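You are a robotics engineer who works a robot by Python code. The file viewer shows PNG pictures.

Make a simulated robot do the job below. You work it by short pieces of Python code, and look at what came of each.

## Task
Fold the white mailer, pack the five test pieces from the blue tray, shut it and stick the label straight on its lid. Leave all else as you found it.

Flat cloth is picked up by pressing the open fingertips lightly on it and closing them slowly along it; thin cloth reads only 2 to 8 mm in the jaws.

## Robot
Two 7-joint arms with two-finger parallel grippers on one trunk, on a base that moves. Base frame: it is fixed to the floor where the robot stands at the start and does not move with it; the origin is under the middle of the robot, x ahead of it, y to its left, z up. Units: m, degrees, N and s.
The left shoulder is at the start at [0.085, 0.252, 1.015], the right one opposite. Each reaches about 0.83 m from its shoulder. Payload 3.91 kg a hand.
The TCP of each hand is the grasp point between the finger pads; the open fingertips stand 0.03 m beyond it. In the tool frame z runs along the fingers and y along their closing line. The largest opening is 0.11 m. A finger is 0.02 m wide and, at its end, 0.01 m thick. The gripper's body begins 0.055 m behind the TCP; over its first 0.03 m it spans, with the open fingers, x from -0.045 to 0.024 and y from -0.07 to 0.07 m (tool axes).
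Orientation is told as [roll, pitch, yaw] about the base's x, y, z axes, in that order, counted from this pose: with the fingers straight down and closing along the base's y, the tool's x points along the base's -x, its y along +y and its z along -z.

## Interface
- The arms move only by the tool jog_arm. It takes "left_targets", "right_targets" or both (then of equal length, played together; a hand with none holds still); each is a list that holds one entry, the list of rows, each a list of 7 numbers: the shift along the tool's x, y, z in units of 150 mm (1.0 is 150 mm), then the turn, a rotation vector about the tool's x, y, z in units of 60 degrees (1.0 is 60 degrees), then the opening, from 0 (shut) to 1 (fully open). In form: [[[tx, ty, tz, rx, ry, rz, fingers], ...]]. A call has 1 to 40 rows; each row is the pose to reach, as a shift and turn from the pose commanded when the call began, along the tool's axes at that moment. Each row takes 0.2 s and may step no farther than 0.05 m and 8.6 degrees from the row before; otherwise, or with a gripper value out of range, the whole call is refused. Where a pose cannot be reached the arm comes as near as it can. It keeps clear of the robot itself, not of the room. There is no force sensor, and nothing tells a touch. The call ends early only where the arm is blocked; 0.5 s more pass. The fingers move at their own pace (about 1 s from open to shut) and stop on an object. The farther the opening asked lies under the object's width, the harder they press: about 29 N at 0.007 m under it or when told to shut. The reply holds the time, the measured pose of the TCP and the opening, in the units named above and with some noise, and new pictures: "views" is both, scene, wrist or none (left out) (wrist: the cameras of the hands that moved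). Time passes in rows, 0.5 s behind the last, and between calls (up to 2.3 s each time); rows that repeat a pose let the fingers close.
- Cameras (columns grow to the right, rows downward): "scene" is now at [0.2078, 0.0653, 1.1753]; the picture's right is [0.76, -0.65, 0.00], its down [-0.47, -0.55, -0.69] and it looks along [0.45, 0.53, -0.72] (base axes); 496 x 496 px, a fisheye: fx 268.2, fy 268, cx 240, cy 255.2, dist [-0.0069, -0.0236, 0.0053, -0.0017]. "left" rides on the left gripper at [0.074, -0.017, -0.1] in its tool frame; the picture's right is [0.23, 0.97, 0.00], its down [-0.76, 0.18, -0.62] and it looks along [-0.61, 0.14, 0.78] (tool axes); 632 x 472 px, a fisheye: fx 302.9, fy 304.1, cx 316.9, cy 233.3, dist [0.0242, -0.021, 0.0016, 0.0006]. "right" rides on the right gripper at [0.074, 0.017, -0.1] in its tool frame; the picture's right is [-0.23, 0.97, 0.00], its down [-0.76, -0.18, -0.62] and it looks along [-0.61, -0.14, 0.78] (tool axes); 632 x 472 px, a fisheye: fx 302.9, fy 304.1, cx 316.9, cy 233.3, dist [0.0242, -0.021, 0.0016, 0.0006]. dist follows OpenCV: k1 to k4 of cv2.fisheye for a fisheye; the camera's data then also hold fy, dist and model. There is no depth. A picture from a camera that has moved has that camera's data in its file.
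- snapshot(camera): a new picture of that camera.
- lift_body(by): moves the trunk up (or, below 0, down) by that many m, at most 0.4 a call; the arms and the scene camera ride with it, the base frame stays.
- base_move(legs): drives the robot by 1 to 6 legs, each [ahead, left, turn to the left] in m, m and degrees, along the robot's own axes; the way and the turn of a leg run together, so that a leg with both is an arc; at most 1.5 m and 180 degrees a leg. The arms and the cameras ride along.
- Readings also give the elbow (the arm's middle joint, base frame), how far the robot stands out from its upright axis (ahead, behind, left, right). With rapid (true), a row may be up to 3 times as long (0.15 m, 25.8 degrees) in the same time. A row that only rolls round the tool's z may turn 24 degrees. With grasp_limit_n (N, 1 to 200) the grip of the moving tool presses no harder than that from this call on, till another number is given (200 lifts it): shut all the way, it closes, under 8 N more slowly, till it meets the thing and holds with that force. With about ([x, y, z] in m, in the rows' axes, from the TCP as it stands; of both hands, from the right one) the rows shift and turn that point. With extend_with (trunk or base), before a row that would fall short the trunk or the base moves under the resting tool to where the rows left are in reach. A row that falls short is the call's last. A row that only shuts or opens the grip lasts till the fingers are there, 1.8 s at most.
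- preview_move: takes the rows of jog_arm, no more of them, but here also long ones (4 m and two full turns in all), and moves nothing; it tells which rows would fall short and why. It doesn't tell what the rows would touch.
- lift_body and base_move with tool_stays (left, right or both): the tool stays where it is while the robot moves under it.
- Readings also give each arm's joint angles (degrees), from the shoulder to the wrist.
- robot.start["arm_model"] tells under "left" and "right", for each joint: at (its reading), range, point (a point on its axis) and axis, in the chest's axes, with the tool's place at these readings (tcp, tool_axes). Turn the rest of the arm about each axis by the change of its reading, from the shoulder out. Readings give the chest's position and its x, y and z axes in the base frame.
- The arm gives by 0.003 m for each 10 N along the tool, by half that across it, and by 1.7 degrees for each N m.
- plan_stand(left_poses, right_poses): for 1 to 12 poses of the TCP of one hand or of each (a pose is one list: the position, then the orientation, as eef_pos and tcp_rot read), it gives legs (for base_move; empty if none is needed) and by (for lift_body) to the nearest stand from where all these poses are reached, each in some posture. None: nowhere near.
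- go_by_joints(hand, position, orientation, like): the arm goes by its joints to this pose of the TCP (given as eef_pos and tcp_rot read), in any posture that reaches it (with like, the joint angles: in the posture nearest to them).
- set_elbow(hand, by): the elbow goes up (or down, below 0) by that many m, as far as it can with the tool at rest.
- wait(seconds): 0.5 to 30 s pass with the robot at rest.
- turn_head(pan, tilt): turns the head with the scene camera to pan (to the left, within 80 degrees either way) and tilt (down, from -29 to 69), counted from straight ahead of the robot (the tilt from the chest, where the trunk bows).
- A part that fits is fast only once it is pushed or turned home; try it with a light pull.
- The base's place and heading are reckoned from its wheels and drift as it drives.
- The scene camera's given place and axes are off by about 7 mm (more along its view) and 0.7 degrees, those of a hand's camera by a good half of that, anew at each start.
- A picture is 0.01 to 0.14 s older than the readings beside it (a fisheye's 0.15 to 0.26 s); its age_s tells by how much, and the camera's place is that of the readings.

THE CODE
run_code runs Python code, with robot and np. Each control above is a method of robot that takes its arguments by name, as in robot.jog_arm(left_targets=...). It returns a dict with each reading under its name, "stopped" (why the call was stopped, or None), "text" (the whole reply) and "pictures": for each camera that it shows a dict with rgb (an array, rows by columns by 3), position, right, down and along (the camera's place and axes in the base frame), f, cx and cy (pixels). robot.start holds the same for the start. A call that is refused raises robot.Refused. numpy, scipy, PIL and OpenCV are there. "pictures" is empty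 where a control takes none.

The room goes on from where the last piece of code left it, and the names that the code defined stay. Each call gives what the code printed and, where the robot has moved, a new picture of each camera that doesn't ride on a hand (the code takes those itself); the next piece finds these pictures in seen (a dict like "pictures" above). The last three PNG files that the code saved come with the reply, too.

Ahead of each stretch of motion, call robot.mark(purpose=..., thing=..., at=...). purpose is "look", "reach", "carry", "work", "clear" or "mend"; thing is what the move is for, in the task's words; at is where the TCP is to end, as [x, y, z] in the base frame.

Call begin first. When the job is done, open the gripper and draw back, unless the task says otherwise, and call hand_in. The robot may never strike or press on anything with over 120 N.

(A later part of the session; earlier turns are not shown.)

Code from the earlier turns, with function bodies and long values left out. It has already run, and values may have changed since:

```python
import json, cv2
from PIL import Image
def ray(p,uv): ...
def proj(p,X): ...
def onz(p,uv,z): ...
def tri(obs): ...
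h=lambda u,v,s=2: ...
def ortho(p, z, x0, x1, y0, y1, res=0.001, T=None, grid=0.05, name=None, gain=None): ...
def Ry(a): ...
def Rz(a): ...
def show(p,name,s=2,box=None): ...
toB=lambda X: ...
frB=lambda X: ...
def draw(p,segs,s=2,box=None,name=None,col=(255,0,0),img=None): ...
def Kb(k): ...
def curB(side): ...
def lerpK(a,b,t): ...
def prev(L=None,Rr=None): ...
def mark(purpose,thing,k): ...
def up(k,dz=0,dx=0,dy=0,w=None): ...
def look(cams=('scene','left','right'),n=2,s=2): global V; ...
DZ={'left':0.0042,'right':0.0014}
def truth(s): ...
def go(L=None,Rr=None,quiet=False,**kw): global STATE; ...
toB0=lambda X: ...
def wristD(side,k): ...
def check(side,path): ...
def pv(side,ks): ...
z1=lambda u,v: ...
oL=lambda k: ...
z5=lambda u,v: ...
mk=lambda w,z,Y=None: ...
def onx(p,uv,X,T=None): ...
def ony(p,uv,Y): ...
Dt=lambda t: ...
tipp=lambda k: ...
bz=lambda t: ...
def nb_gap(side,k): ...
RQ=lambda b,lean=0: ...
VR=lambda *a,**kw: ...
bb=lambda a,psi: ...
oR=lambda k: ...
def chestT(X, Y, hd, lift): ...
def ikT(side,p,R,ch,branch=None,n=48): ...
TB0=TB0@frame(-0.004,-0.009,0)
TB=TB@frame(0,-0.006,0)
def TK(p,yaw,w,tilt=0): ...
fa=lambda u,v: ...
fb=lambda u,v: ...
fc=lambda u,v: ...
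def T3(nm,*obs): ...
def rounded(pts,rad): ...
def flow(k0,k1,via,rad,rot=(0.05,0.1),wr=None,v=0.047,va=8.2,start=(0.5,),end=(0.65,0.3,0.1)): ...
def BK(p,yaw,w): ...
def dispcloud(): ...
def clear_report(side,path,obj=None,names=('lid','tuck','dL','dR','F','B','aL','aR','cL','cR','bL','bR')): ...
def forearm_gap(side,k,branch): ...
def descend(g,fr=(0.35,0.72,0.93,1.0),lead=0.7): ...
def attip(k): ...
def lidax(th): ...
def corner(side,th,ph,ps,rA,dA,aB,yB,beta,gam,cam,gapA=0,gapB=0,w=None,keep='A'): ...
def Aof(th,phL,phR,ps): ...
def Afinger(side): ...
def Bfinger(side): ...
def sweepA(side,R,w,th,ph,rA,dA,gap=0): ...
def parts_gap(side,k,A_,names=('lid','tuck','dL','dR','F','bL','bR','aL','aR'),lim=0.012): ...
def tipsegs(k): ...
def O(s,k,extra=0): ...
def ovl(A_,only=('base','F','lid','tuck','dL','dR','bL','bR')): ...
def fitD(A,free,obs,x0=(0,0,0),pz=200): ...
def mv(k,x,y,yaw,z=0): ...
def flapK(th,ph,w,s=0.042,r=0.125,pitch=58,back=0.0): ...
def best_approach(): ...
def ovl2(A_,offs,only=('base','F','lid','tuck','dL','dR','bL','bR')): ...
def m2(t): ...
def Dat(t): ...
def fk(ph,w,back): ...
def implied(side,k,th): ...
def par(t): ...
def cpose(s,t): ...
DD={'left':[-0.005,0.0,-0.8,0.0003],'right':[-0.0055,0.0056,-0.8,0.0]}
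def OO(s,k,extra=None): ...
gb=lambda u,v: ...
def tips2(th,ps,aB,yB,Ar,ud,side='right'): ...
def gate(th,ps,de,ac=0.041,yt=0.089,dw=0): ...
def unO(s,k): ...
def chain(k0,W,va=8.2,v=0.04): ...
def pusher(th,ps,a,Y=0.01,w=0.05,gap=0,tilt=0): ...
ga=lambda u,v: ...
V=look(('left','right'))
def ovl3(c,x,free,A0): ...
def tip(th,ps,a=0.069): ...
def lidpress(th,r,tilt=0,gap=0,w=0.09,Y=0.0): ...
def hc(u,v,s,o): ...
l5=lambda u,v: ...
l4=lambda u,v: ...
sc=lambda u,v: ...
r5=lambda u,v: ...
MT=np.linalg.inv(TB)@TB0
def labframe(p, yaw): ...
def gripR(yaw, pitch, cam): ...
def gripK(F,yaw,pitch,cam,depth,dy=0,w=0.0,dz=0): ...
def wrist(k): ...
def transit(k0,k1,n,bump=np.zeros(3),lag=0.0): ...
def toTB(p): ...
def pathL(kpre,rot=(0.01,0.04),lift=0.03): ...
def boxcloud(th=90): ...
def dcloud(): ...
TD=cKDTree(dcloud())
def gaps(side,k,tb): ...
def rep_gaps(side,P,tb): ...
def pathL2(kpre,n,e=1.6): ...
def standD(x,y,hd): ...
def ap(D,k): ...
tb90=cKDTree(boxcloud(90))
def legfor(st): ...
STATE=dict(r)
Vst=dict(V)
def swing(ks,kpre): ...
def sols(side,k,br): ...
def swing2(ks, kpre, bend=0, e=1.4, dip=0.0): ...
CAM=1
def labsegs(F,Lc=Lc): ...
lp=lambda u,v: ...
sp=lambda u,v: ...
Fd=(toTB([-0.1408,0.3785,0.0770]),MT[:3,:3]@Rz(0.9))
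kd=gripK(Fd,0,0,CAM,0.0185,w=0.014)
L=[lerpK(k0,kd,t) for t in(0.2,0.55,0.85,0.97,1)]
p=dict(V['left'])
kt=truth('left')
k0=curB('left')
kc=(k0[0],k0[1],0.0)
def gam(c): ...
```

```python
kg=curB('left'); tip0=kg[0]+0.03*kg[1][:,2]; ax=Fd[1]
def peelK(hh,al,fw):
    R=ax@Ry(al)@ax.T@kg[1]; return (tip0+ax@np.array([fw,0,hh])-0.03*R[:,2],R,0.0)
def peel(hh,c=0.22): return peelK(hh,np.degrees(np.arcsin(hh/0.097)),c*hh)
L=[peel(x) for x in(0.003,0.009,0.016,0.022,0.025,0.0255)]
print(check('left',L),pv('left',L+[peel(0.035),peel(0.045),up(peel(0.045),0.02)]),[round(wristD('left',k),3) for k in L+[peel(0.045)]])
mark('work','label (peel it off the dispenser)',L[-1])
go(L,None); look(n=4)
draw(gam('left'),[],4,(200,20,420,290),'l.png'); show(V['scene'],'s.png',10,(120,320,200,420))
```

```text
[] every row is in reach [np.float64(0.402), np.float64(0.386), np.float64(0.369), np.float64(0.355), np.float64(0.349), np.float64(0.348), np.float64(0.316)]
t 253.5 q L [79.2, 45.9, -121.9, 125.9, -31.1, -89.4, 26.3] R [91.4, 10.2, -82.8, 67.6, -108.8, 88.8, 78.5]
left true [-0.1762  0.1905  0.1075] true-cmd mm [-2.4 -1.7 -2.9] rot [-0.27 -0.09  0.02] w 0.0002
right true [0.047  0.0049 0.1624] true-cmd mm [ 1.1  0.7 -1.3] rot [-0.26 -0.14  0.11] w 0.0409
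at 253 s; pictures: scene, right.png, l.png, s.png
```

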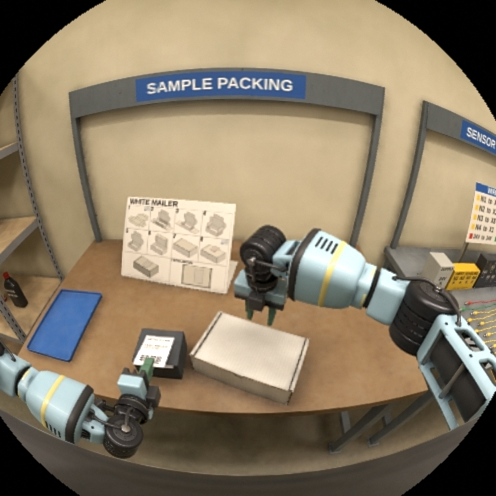

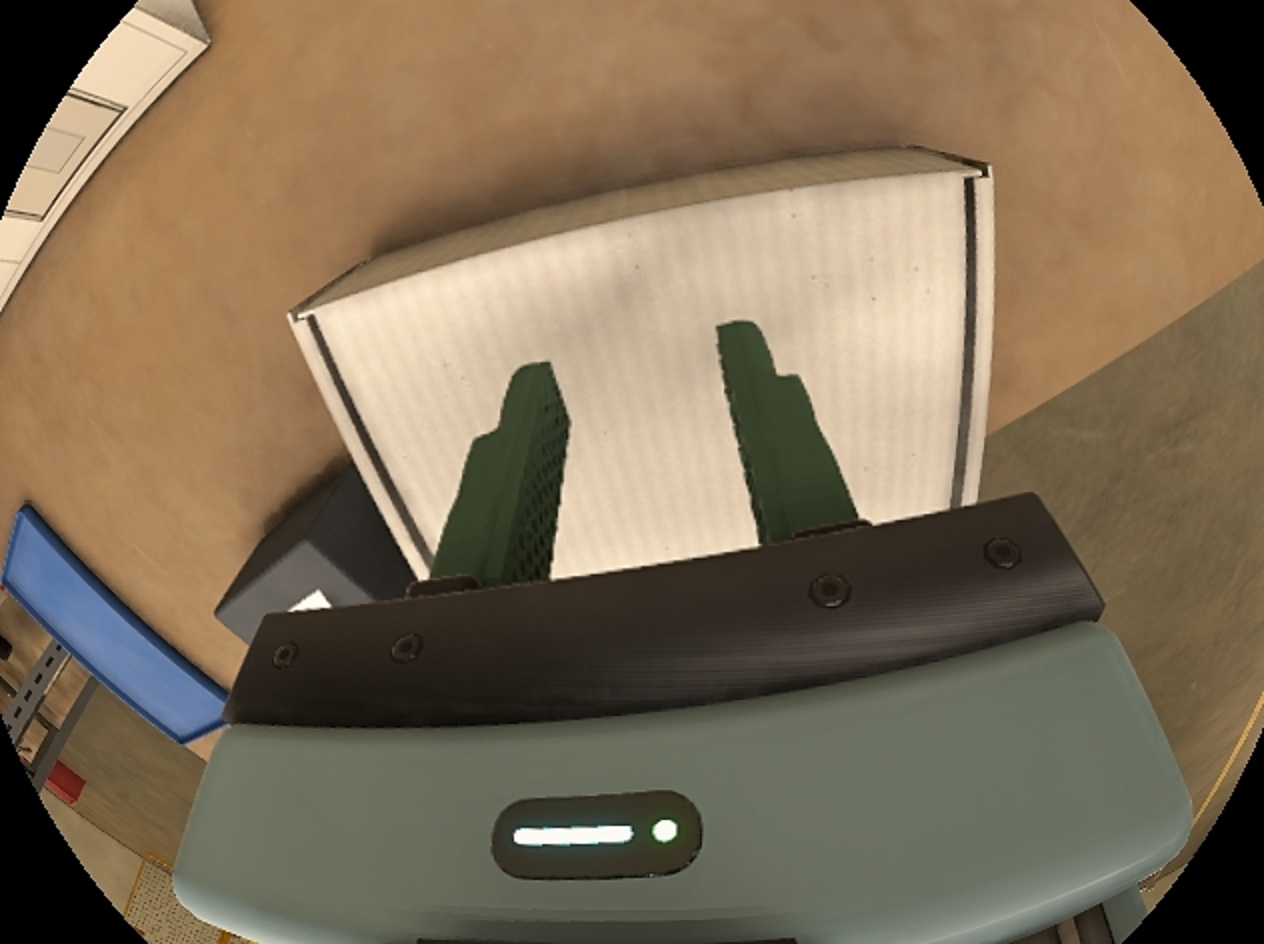

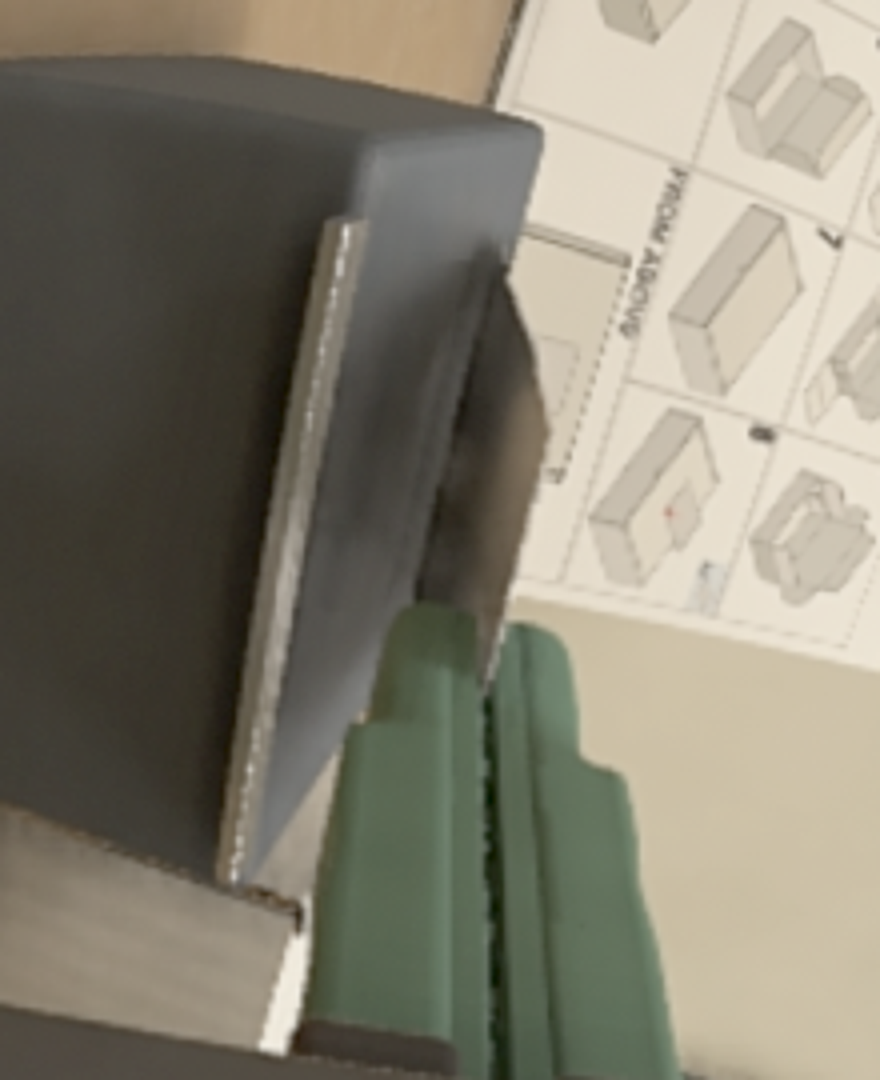

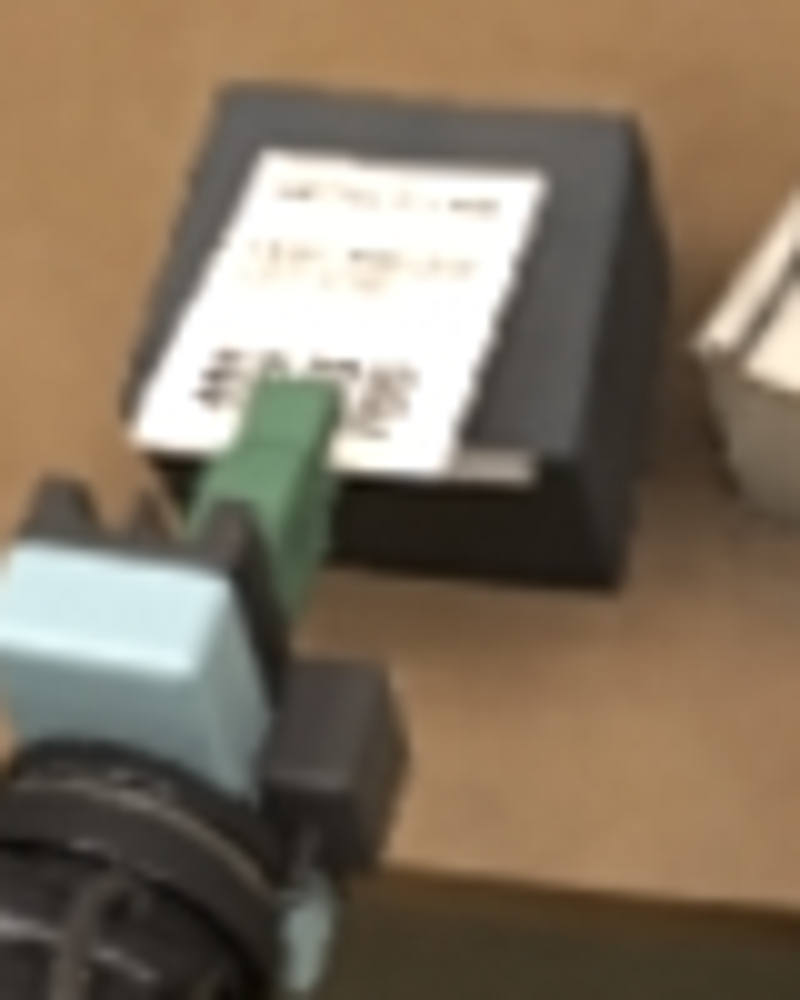

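```python
ka=curB('left'); kb_=peelK(0.046,4,0.008)
L=[lerpK(ka,kb_,t) for t in(0.2,0.55,0.85,0.97,1)]
print(check('left',L),pv('left',L))
mark('carry','label',L[-1])
go(L,None); look(n=4)
draw(gam('left'),[],4,(200,20,420,290),'l.png'); show(V['scene'],'s.png',10,(120,320,200,420))
```

```text
[] every row is in reach
t 254.7 q L [74.5, 45.5, -120.0, 122.5, -44.2, -93.3, 26.5] R [91.3, 10.2, -82.8, 67.5, -108.8, 88.7, 78.4]
left true [-0.1734  0.1907  0.1229] true-cmd mm [-0.9 -2.  -2.2] rot [-0.07 -0.09 -0.  ] w 0.0002
right true [0.0472 0.0048 0.1624] true-cmd mm [ 1.3  0.6 -1.3] rot [-0.26 -0.14  0.1 ] w 0.0409
at 255 s; pictures: scene, right.png, l.png, s.png
```

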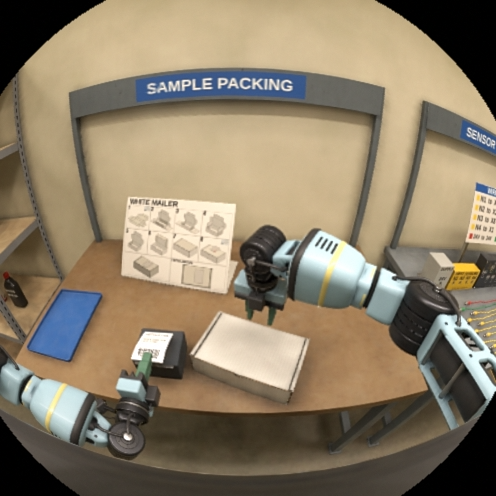

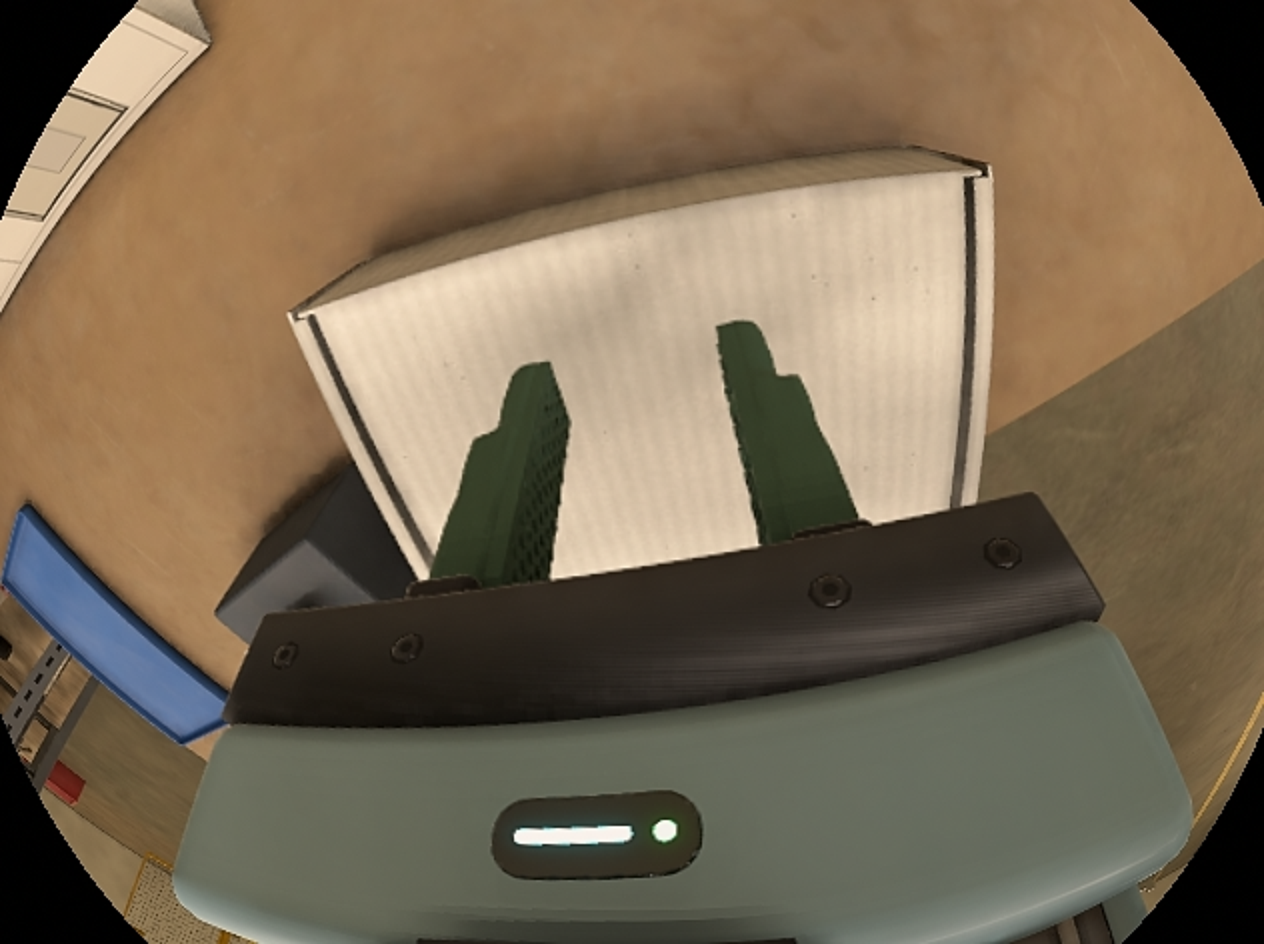

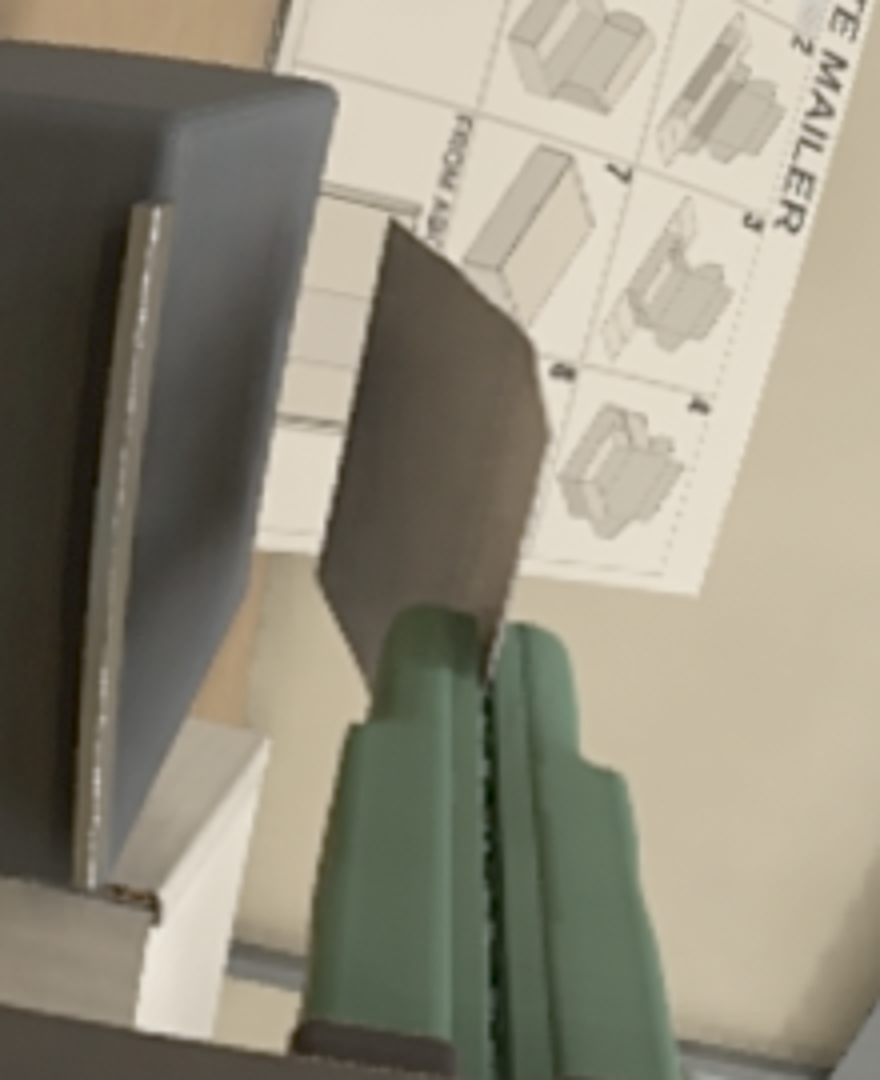

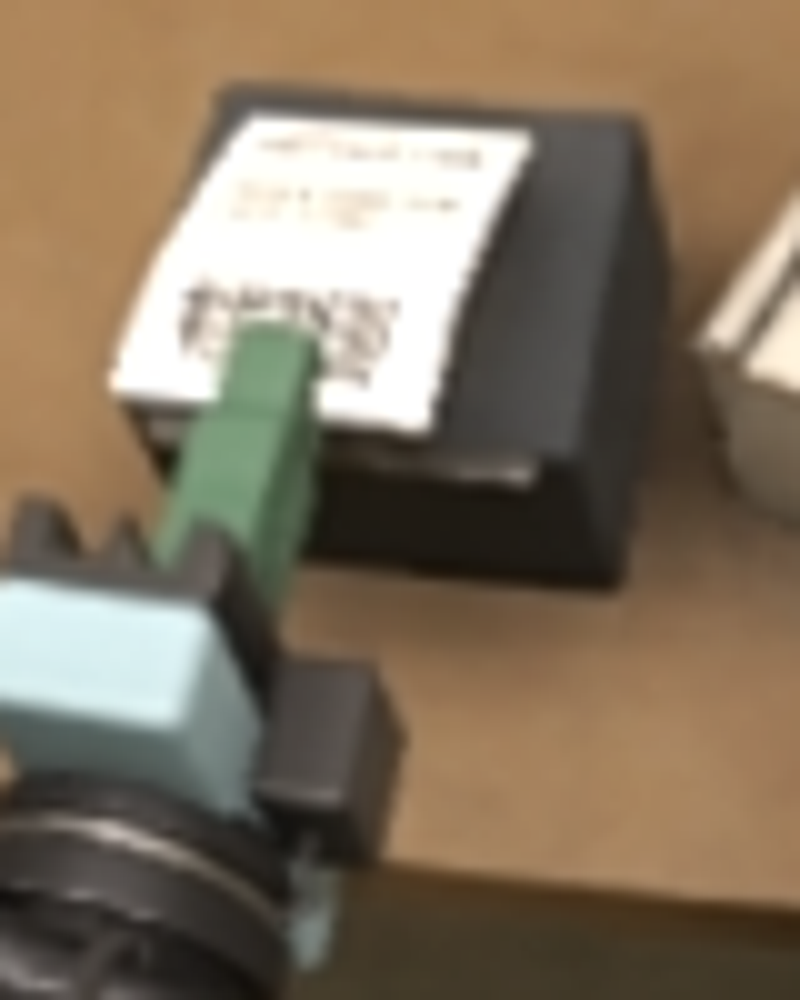

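```python
Vh=dict(V); kh=truth('left')
lp=lambda u,v:(Vh['left'],hc(u,v,4,(200,20))); sp=lambda u,v:(Vh['scene'],hc(u,v,10,(120,320)))
Pk,Rk,_=Kb(kh)
for nm,a,b in[('FL',lp(388,217),sp(245,113)),('FR',lp(317,572),sp(535,130)),('NL',lp(551,432),sp(107,392))]:
    X,res=tri([a,b]); print(nm,'table',np.round(toB0(X),4),'tool',np.round(Rk.T@(X-Pk)*1000,1),res)
# card plane from two views
cs=lambda u,v:(Vst['scene'],hc(u,v,9,(115,190)))
TRc,res=tri([lp(697,595),cs(1092,125)]); print(toB0(TRc),res)
def rectify(p,uv4,name,W=900,H=700):
    d=np.array([ray(p,u)[0] for u in uv4]); c=d.mean(0); c/=np.linalg.norm(c); e1=np.cross(c,[0,0,1]); e1/=np.linalg.norm(e1); e2=np.cross(c,e1)
    xy=np.array([[v@e1/(v@c),v@e2/(v@c)] for v in d],np.float32)
    Hm=cv2.getPerspectiveTransform(np.array([[0,0],[W,0],[W,H],[0,H]],np.float32),xy)
    g=np.stack(np.meshgrid(np.arange(W),np.arange(H)),-1).reshape(-1,1,2).astype(np.float32); q=cv2.perspectiveTransform(g,Hm).reshape(-1,2)
    P=p['position']+c+q[:,:1]*e1+q[:,1:]*e2; uv=proj(p,P).astype(np.float32)
    im=cv2.remap(p['rgb'],uv[:,0].reshape(H,W),uv[:,1].reshape(H,W),cv2.INTER_CUBIC); Image.fromarray(im).save(name); return im
S_=np.mean([robot.snapshot(camera='scene')['pictures']['scene']['rgb'].astype(float) for i in range(10)],0)
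ps=dict(V['scene']); ps['rgb']=np.clip((S_-120)*2,0,255).astype(np.uint8)
rectify(ps,[h(255,392),h(473,407),h(452,586),h(242,551)],'card.png',1100,850)
show(V['right'],'r.png',8,(0,0,130,170))
```

```text
FL table [-0.0287  0.4182  0.0963] tool [ 39.6 -18.4 119.2] [array([ 0.6, -0.6]), array([0.2, 0.1])]
FR table [-0.0233  0.3424  0.0952] tool [-36.3 -19.3 123.5] [array([-1.3,  1.2]), array([-0.4, -0.4])]
NL table [-0.1356  0.4168  0.1251] tool [39.8  3.  10.6] [array([-0.4,  0.4]), array([-0.1, -0. ])]
[0.3693 0.1984 0.2682] [array([-0.5,  0.5]), array([-0.4, -0.3])]
at 255 s; pictures: card.png, r.png
```

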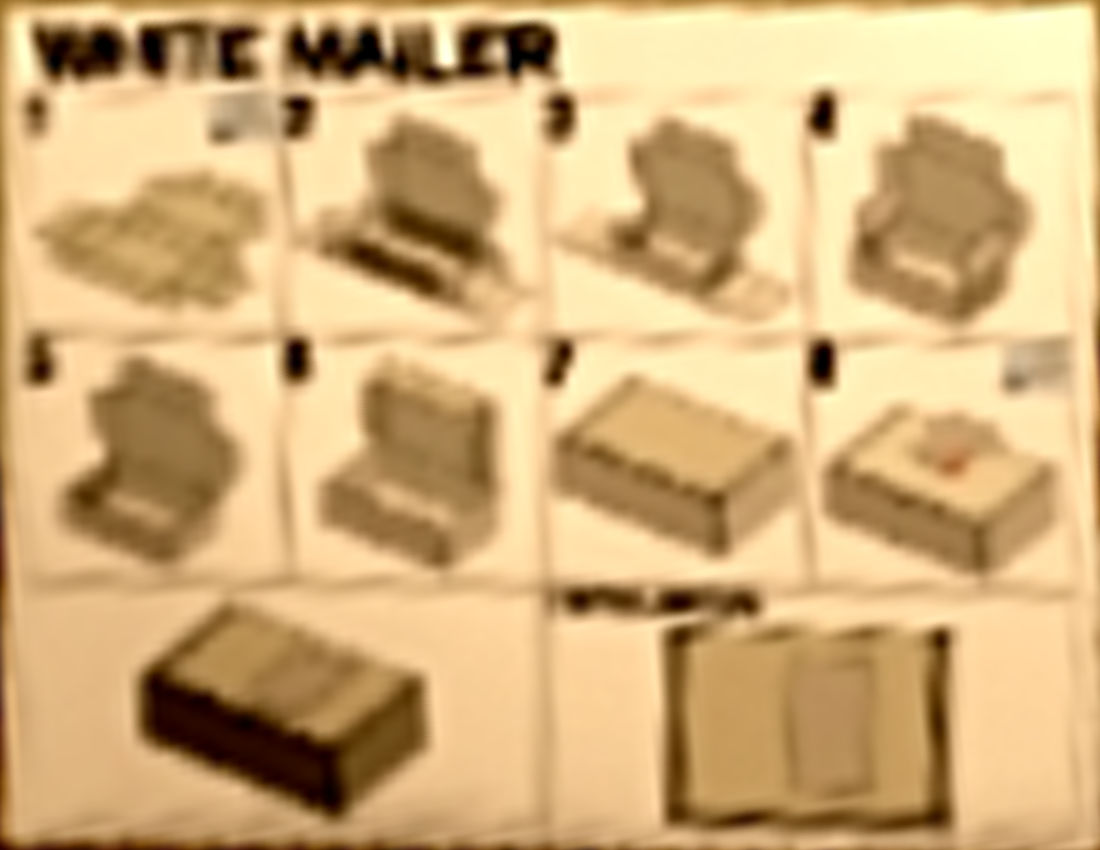

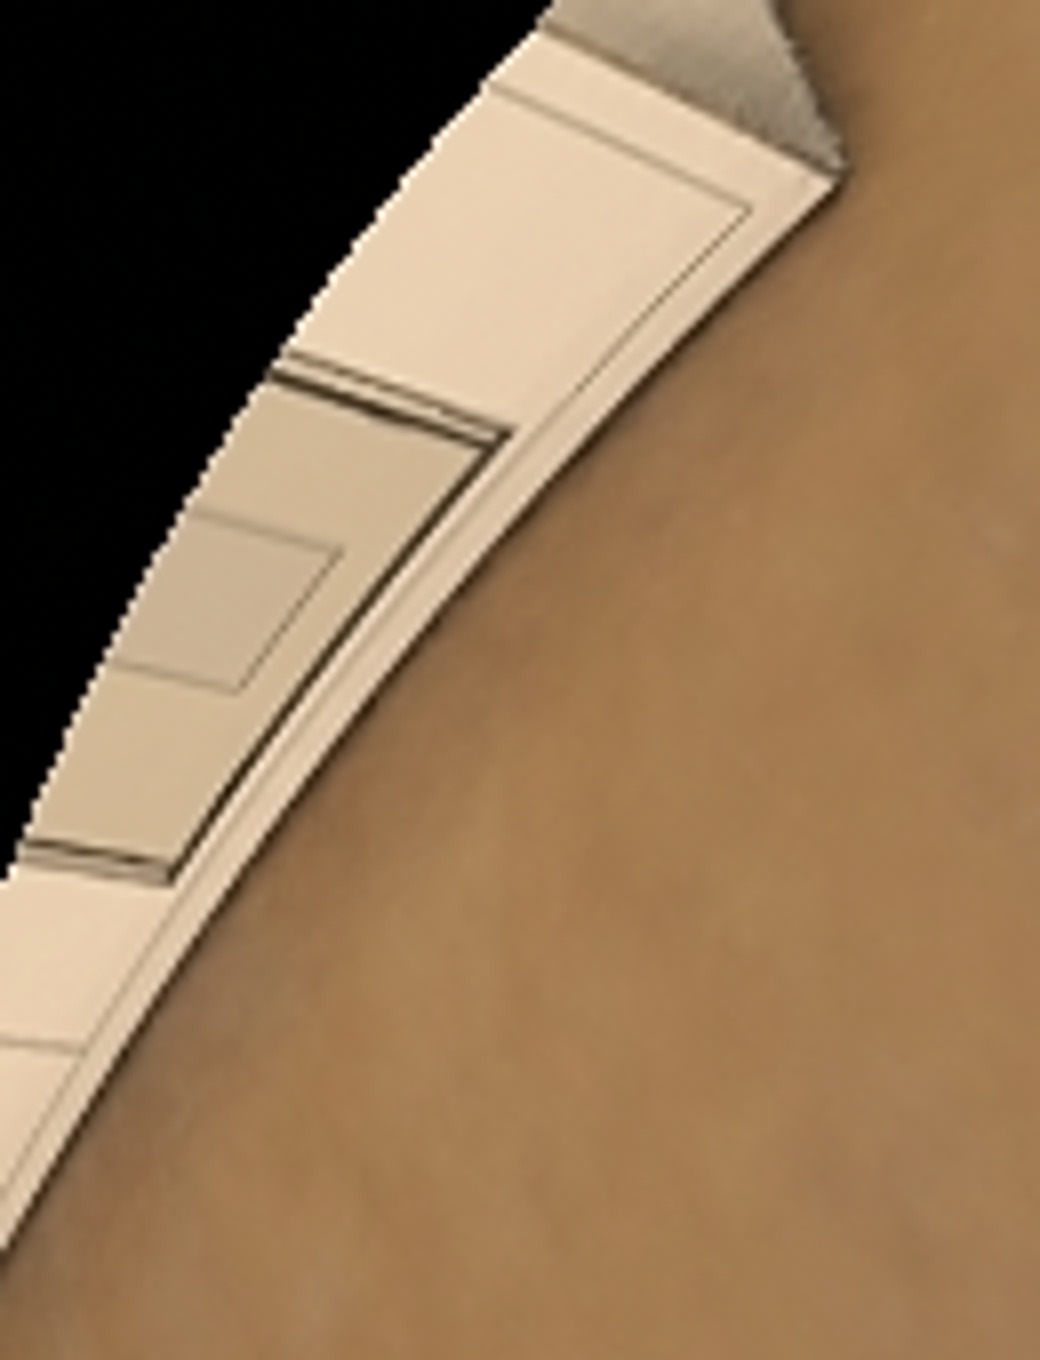

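```python
rr=lambda u,v:hc(u,v,8,(0,0))
c1=onz(V['right'],rr(843,183),TB0[2,3]+0.001)[0]; c2=onz(V['right'],rr(10,1250),TB0[2,3]+0.001)[0]
nrm=np.cross(c2-c1,TRc-c1); nrm/=np.linalg.norm(nrm); ex=(c1-c2)/np.linalg.norm(c1-c2); ey=np.cross(nrm,ex)
def oncard(p,uv): d=ray(p,uv)[0]; X=p['position']+d*((c1-p['position'])@nrm)/(d@nrm); return np.array([(X-c1)@ex,(X-c1)@ey])
bR,bL,lR,lL=[oncard(V['right'],rr(*uv)) for uv in[(510,430),(170,882),(343,550),(238,692)]]
s_=0.258/(bR[0]-bL[0]); print('label width',(lR[0]-lL[0])*s_,'offset right',((lR[0]+lL[0])-(bR[0]+bL[0]))/2*s_,'front margin',((lR[1]+lL[1])-(bR[1]+bL[1]))/2*s_)
A0=Aof(91.2,90,90,90)
obsR=[(V['right'],'B',(0.157,0.1253,0.0),h(296,312)),(V['right'],'B',(0.157,-0.1253,0.0),h(984,168)),(V['right'],'lid',(0.159,0.118,0),h(316,315)),(V['right'],'lid',(0.159,-0.118,0),h(964,177)),(V['right'],'B',(0.0815,0.1253,0.0),h(368,258)),(V['right'],'B',(0.0815,-0.1253,0.0),h(908,146))]
xr=fitD(A0,['yaw'],obsR); ovl3('right',xr,['yaw'],A0)
show(V['scene'],'s.png',8,(180,300,320,410))
```

```text
label width 0.07767727019528468 offset right 0.019175677371334913 front margin -0.024605859983932207
offset mm [-2.5  5.4  0.6] {'yaw': -1.5} res [-0.  -0.3  0.1 -0.5 -1.7 -0.4  2.  -0.   2.5  0.8 -3.   0.9]
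at 255 s; pictures: right.png, s.png
```

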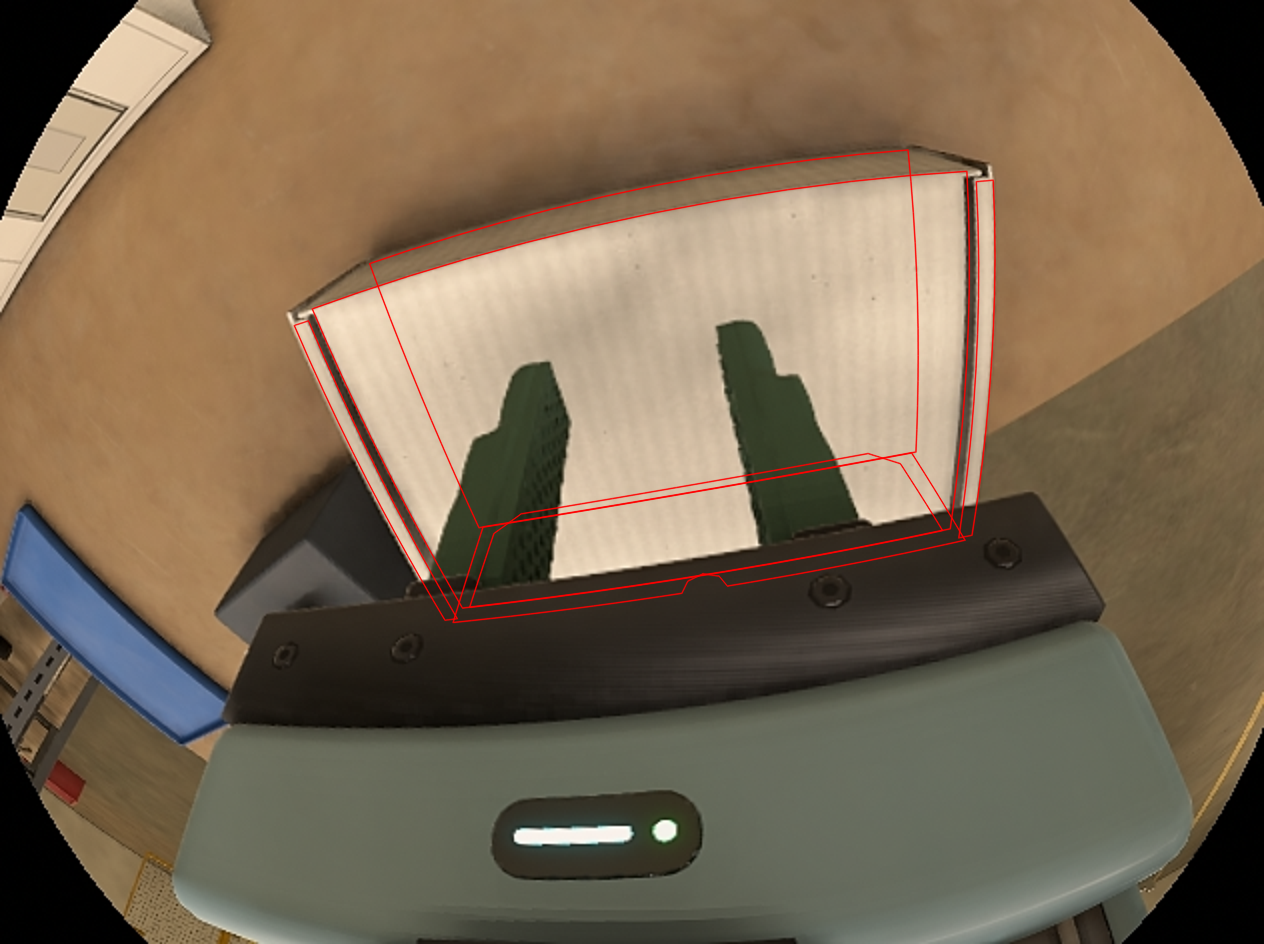

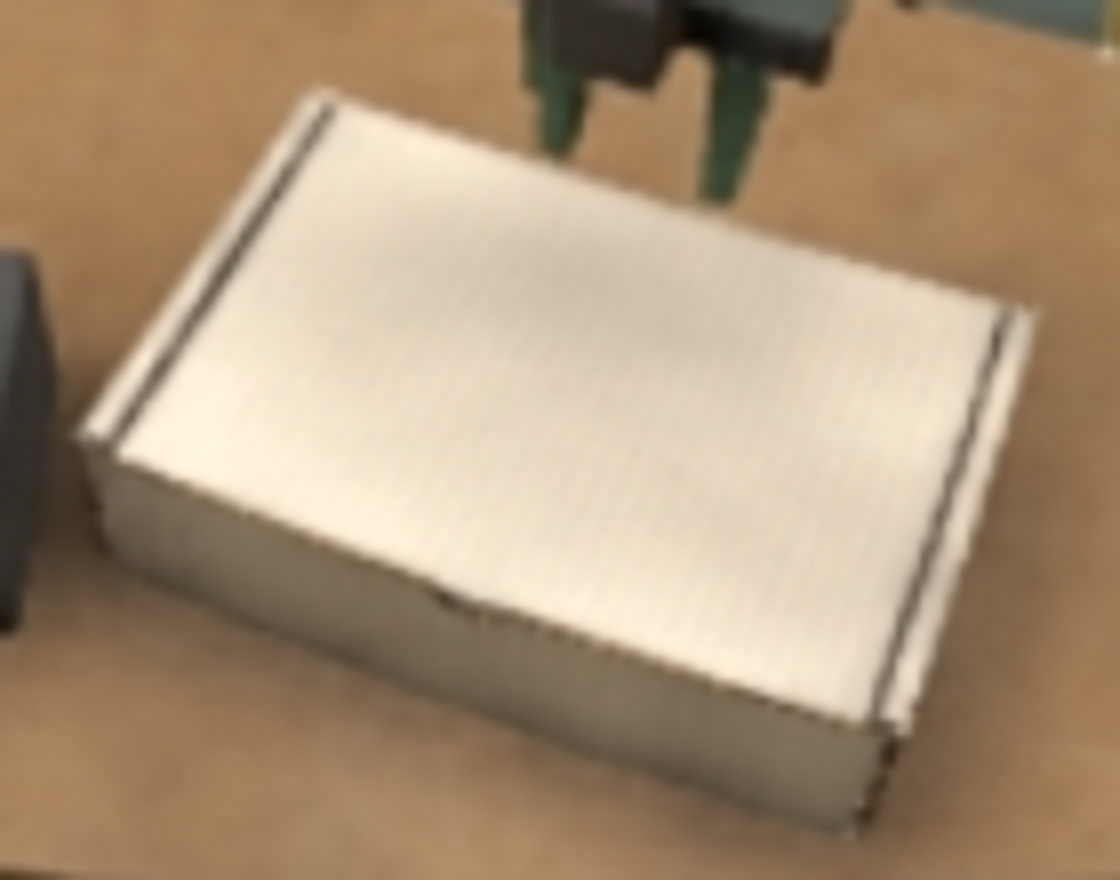

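```python
DD['left']=[-0.001,0.0058,-1.1,0.0]; DD['right']=[-0.0025,0.0054,-1.4,0.0005]
YL=-0.0192; DEP=0.0185
def holdK(z,pitch=0,dx=0,dy=0,yaw=0,w=0.0):
    R=Rz(yaw)@Ry(pitch)@gripR(0,0,CAM); tp=np.array([-0.0575+DEP+dx,YL-0.0015+dy,z])
    return OO('left',(tp-0.03*R[:,2],R,w))
k0=curB('left'); khov=holdK(0.116,0)
L=flow(k0,khov,[np.array([-0.112,0.05,0.128])],[0.08],rot=(0.0,0.02),v=0.036,start=(0.3,0.7))
labtool=np.array([(x,-0.023*max(0,(z-0.03)/0.092)**1.3,z) for x in np.linspace(-0.037,0.04,9) for z in np.linspace(0.011,0.122,12)])
print(check('left',L)); rep_gaps('left',L,tb90)
print('label clearance',[int(1000*min(tb90.query(labtool@k[1].T+k[0])[0].min(),TD.query(labtool@k[1].T+k[0])[0].min())) for k in L])
kr0=curB('right'); krw=OO('right',lidpress(90,0.035,-5,gap=0.045,w=0.04,Y=YL))
Rr=[lerpK(kr0,krw,t) for t in np.clip(np.array([0.1,0.35,0.65,0.9,1]+[1]*20)[:len(L)],0,1)]
prev(L,Rr); print(pv('left',L+[holdK(0.094),holdK(0.1,dx=-0.04),holdK(0.1,dx=-0.08)]))
```

```text
[]
   box [83, 65, 52, 45, 39, 34, 27, 24, 23, 23]
   disp [43, 43, 44, 55, 77, 81, 79, 82, 85, 84]
   lab [38, 38, 44, 59, 68, 63, 66, 72, 78, 76]
   tab [108, 109, 90, 58, 57, 54, 50, 47, 45, 46]
   D [364, 368, 375, 385, 397, 413, 430, 444, 450, 449]
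label clearance [23, 25, 20, 21, 21, 22, 19, 17, 16, 16]
rows 10 min hand gap 0.072 at 8
every row is in reach
every row is in reach
at 255 s; pictures: scene
```

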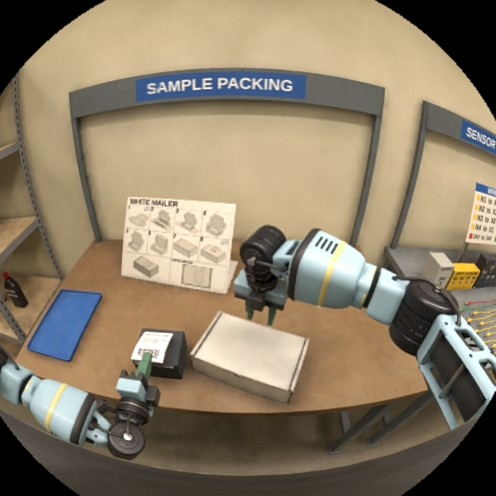

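```python
mark('carry','label',khov)
go(L,Rr); look(n=4); show(V['scene'],'scene.png',8,(180,300,320,410))
```

```text
t 257.2 q L [74.2, 16.2, -116.7, 102.9, -43.1, -81.1, 23.5] R [90.1, 13.6, -83.1, 72.3, -109.0, 88.7, 80.4]
left true [-0.0702 -0.0146  0.1165] true-cmd mm [ 0.2 -1.   0.5] rot [ 0.05  0.05 -0.02] w 0.0002
right true [ 0.0423 -0.0138  0.1541] true-cmd mm [1.4 1.1 0.4] rot [-0.26  0.06 -0.13] w 0.0409
at 257 s; pictures: scene, left.png, right.png, scene.png
```

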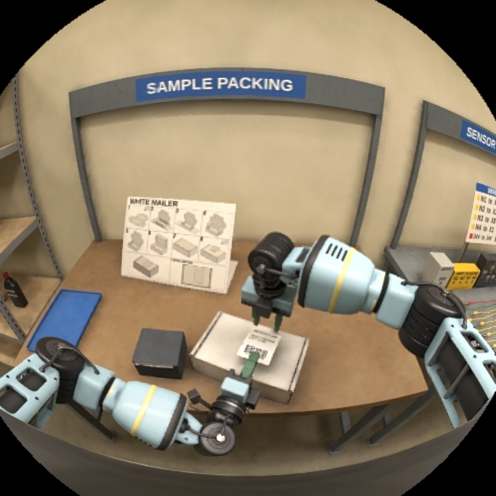

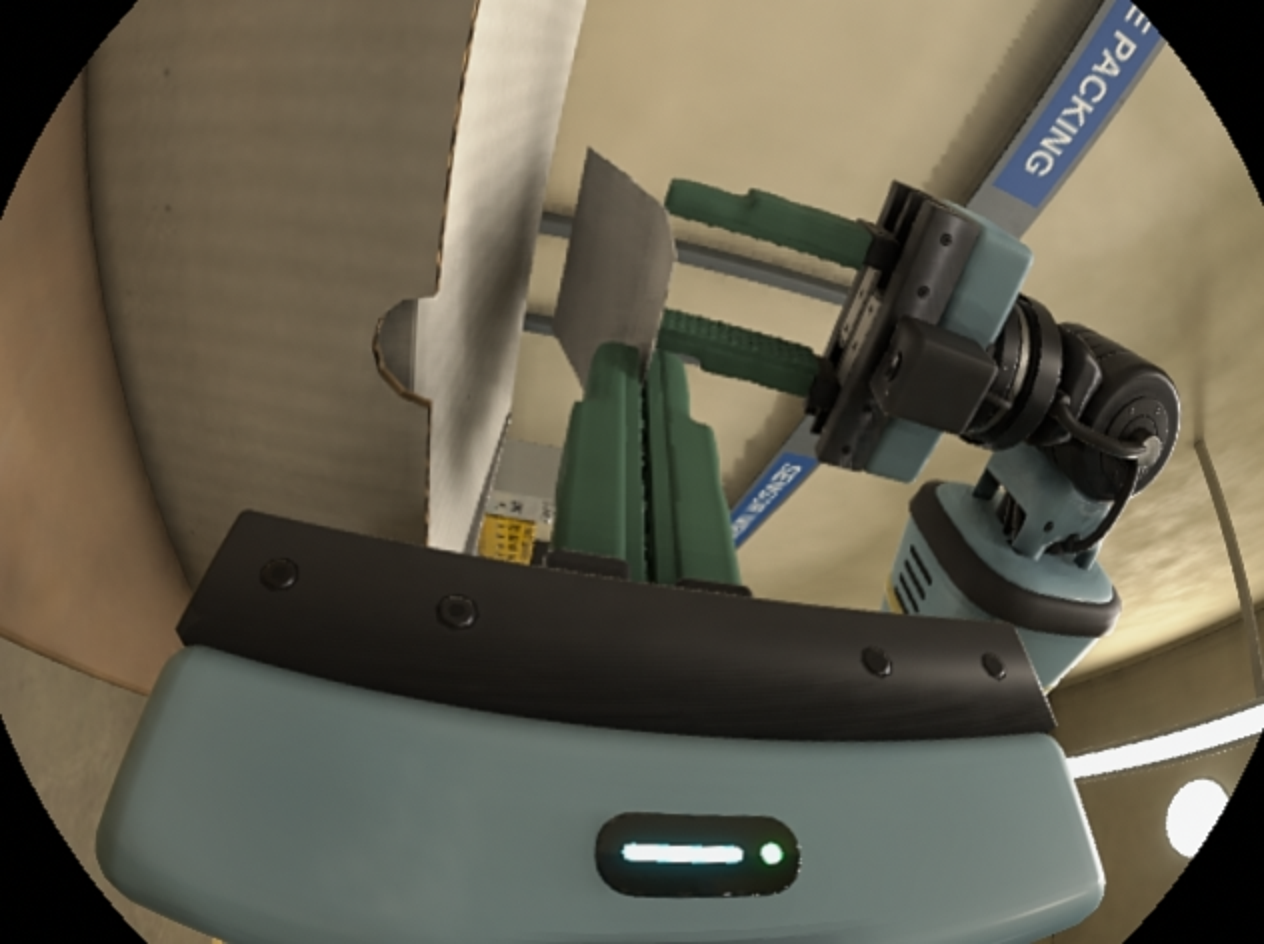

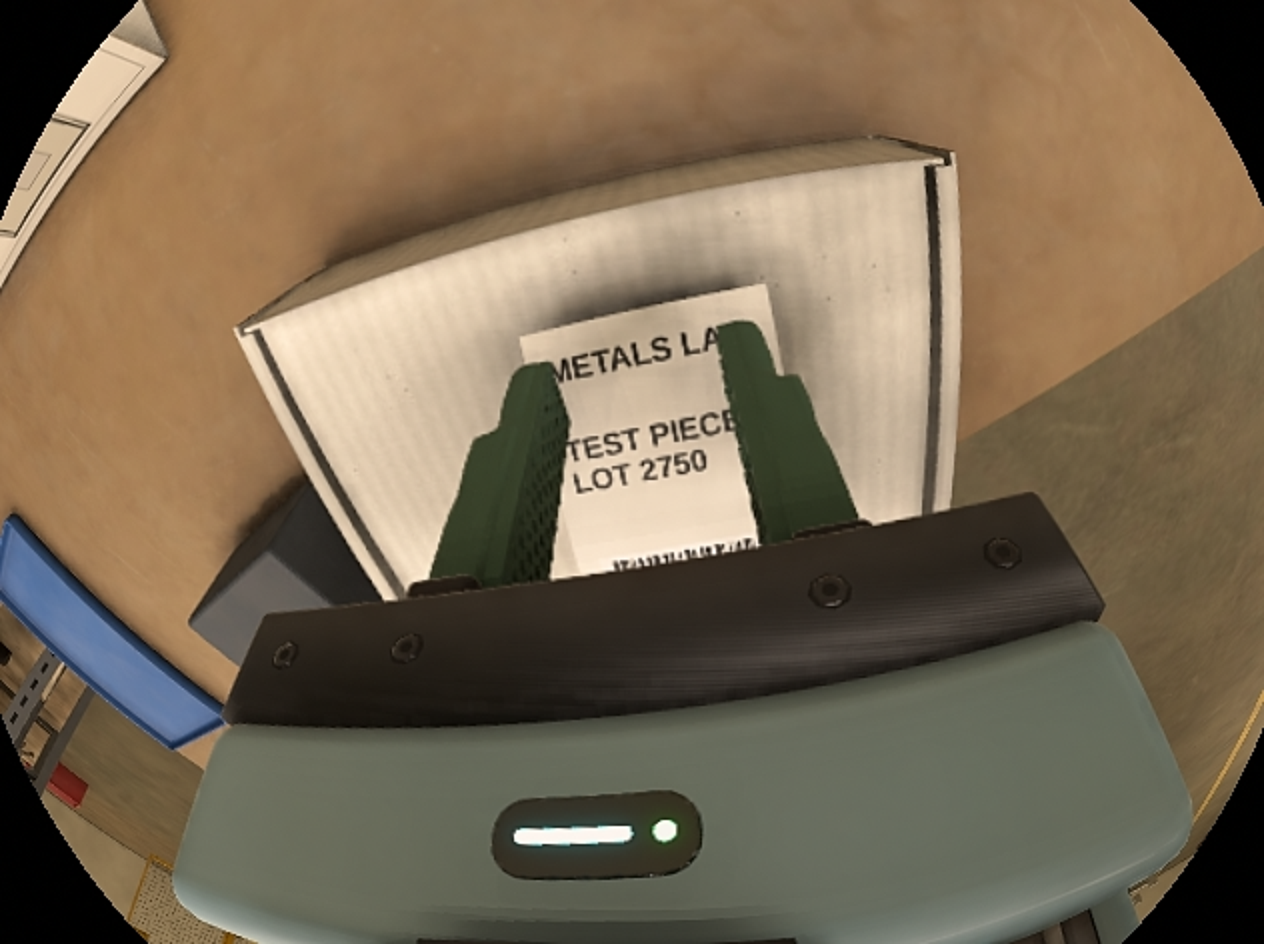

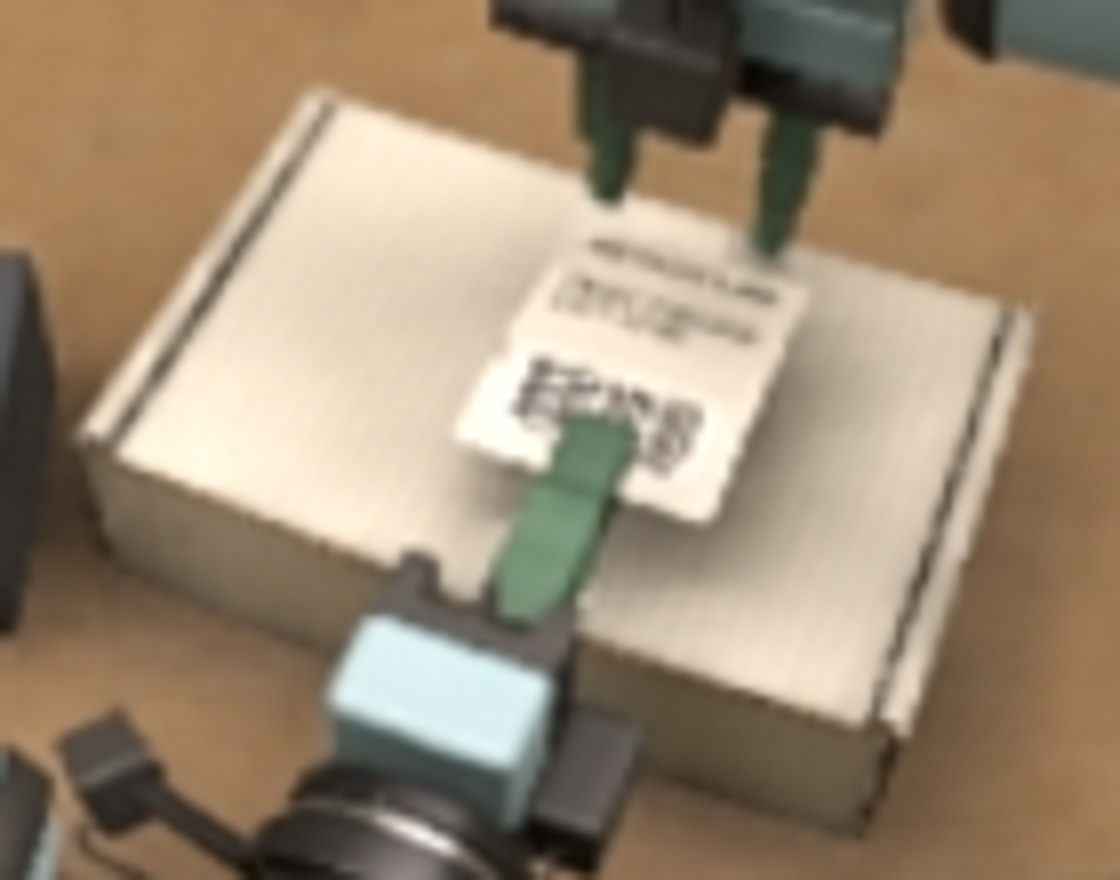

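```python
look(n=8); Vo=dict(V)
for nm,a,b in[('FL',h(589,147),h(521,337)),('FR',h(555,337),h(766,284))]:
    X,res=tri([(V['left'],a),(V['right'],b)]); print(nm,np.round(toB(X),4),res)
from scipy.ndimage import map_coordinates,gaussian_filter1d
def edgefit(p,z,a,b,half=0.004,sign=1,n=40,mode='grad'):
    # a,b: rough end points (X,Y) in TB; z: height or function; returns point,angle,rms
    a,b=np.array(a),np.array(b); d=(b-a)/np.linalg.norm(b-a); nn=np.array([-d[1],d[0]]); s=np.arange(-half,half,0.0001); g=p['rgb'].astype(float).mean(2); out=[]
    for t in np.linspace(0,1,n):
        P=a+(b-a)*t+s[:,None]*nn; zz=z(P) if callable(z) else np.full(len(P),z)
        uv=proj(p,frB(np.c_[P,zz])); I=map_coordinates(g,[uv[:,1],uv[:,0]],order=3)
        f=sign*gaussian_filter1d(I,4,order=1 if mode=='grad' else 0,mode='nearest'); out.append(P[8+np.argmax(f[8:-8])])
    out=np.array(out)
    for it in range(3):
        c=out.mean(0); u=np.linalg.svd(out-c)[2][0]; u*=np.sign(u@d); r=(out-c)@np.array([-u[1],u[0]]); out=out[np.abs(r)<max(2*r.std(),0.0001)]
    return np.round(c,4),round(float(np.degrees(np.arctan2(u[1],u[0]))),2),round(float(r.std()*1000),2)
ortho(V['right'],0.078,-0.06,0.11,-0.14,0.15,0.00025,TB,0.02,'o1.png'); ortho(V['right'],0.094,-0.06,0.11,-0.14,0.15,0.00025,TB,0.02,'o2.png');
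```

```text
FL [0.0529 0.0213 0.0957] [array([-0.3,  0.6]), array([-0.8,  0.1])]
FR [ 0.0507 -0.0544  0.097 ] [array([-0.1, -2. ]), array([2.7, 0.9])]
at 257 s; pictures: right.png, o1.png, o2.png
```

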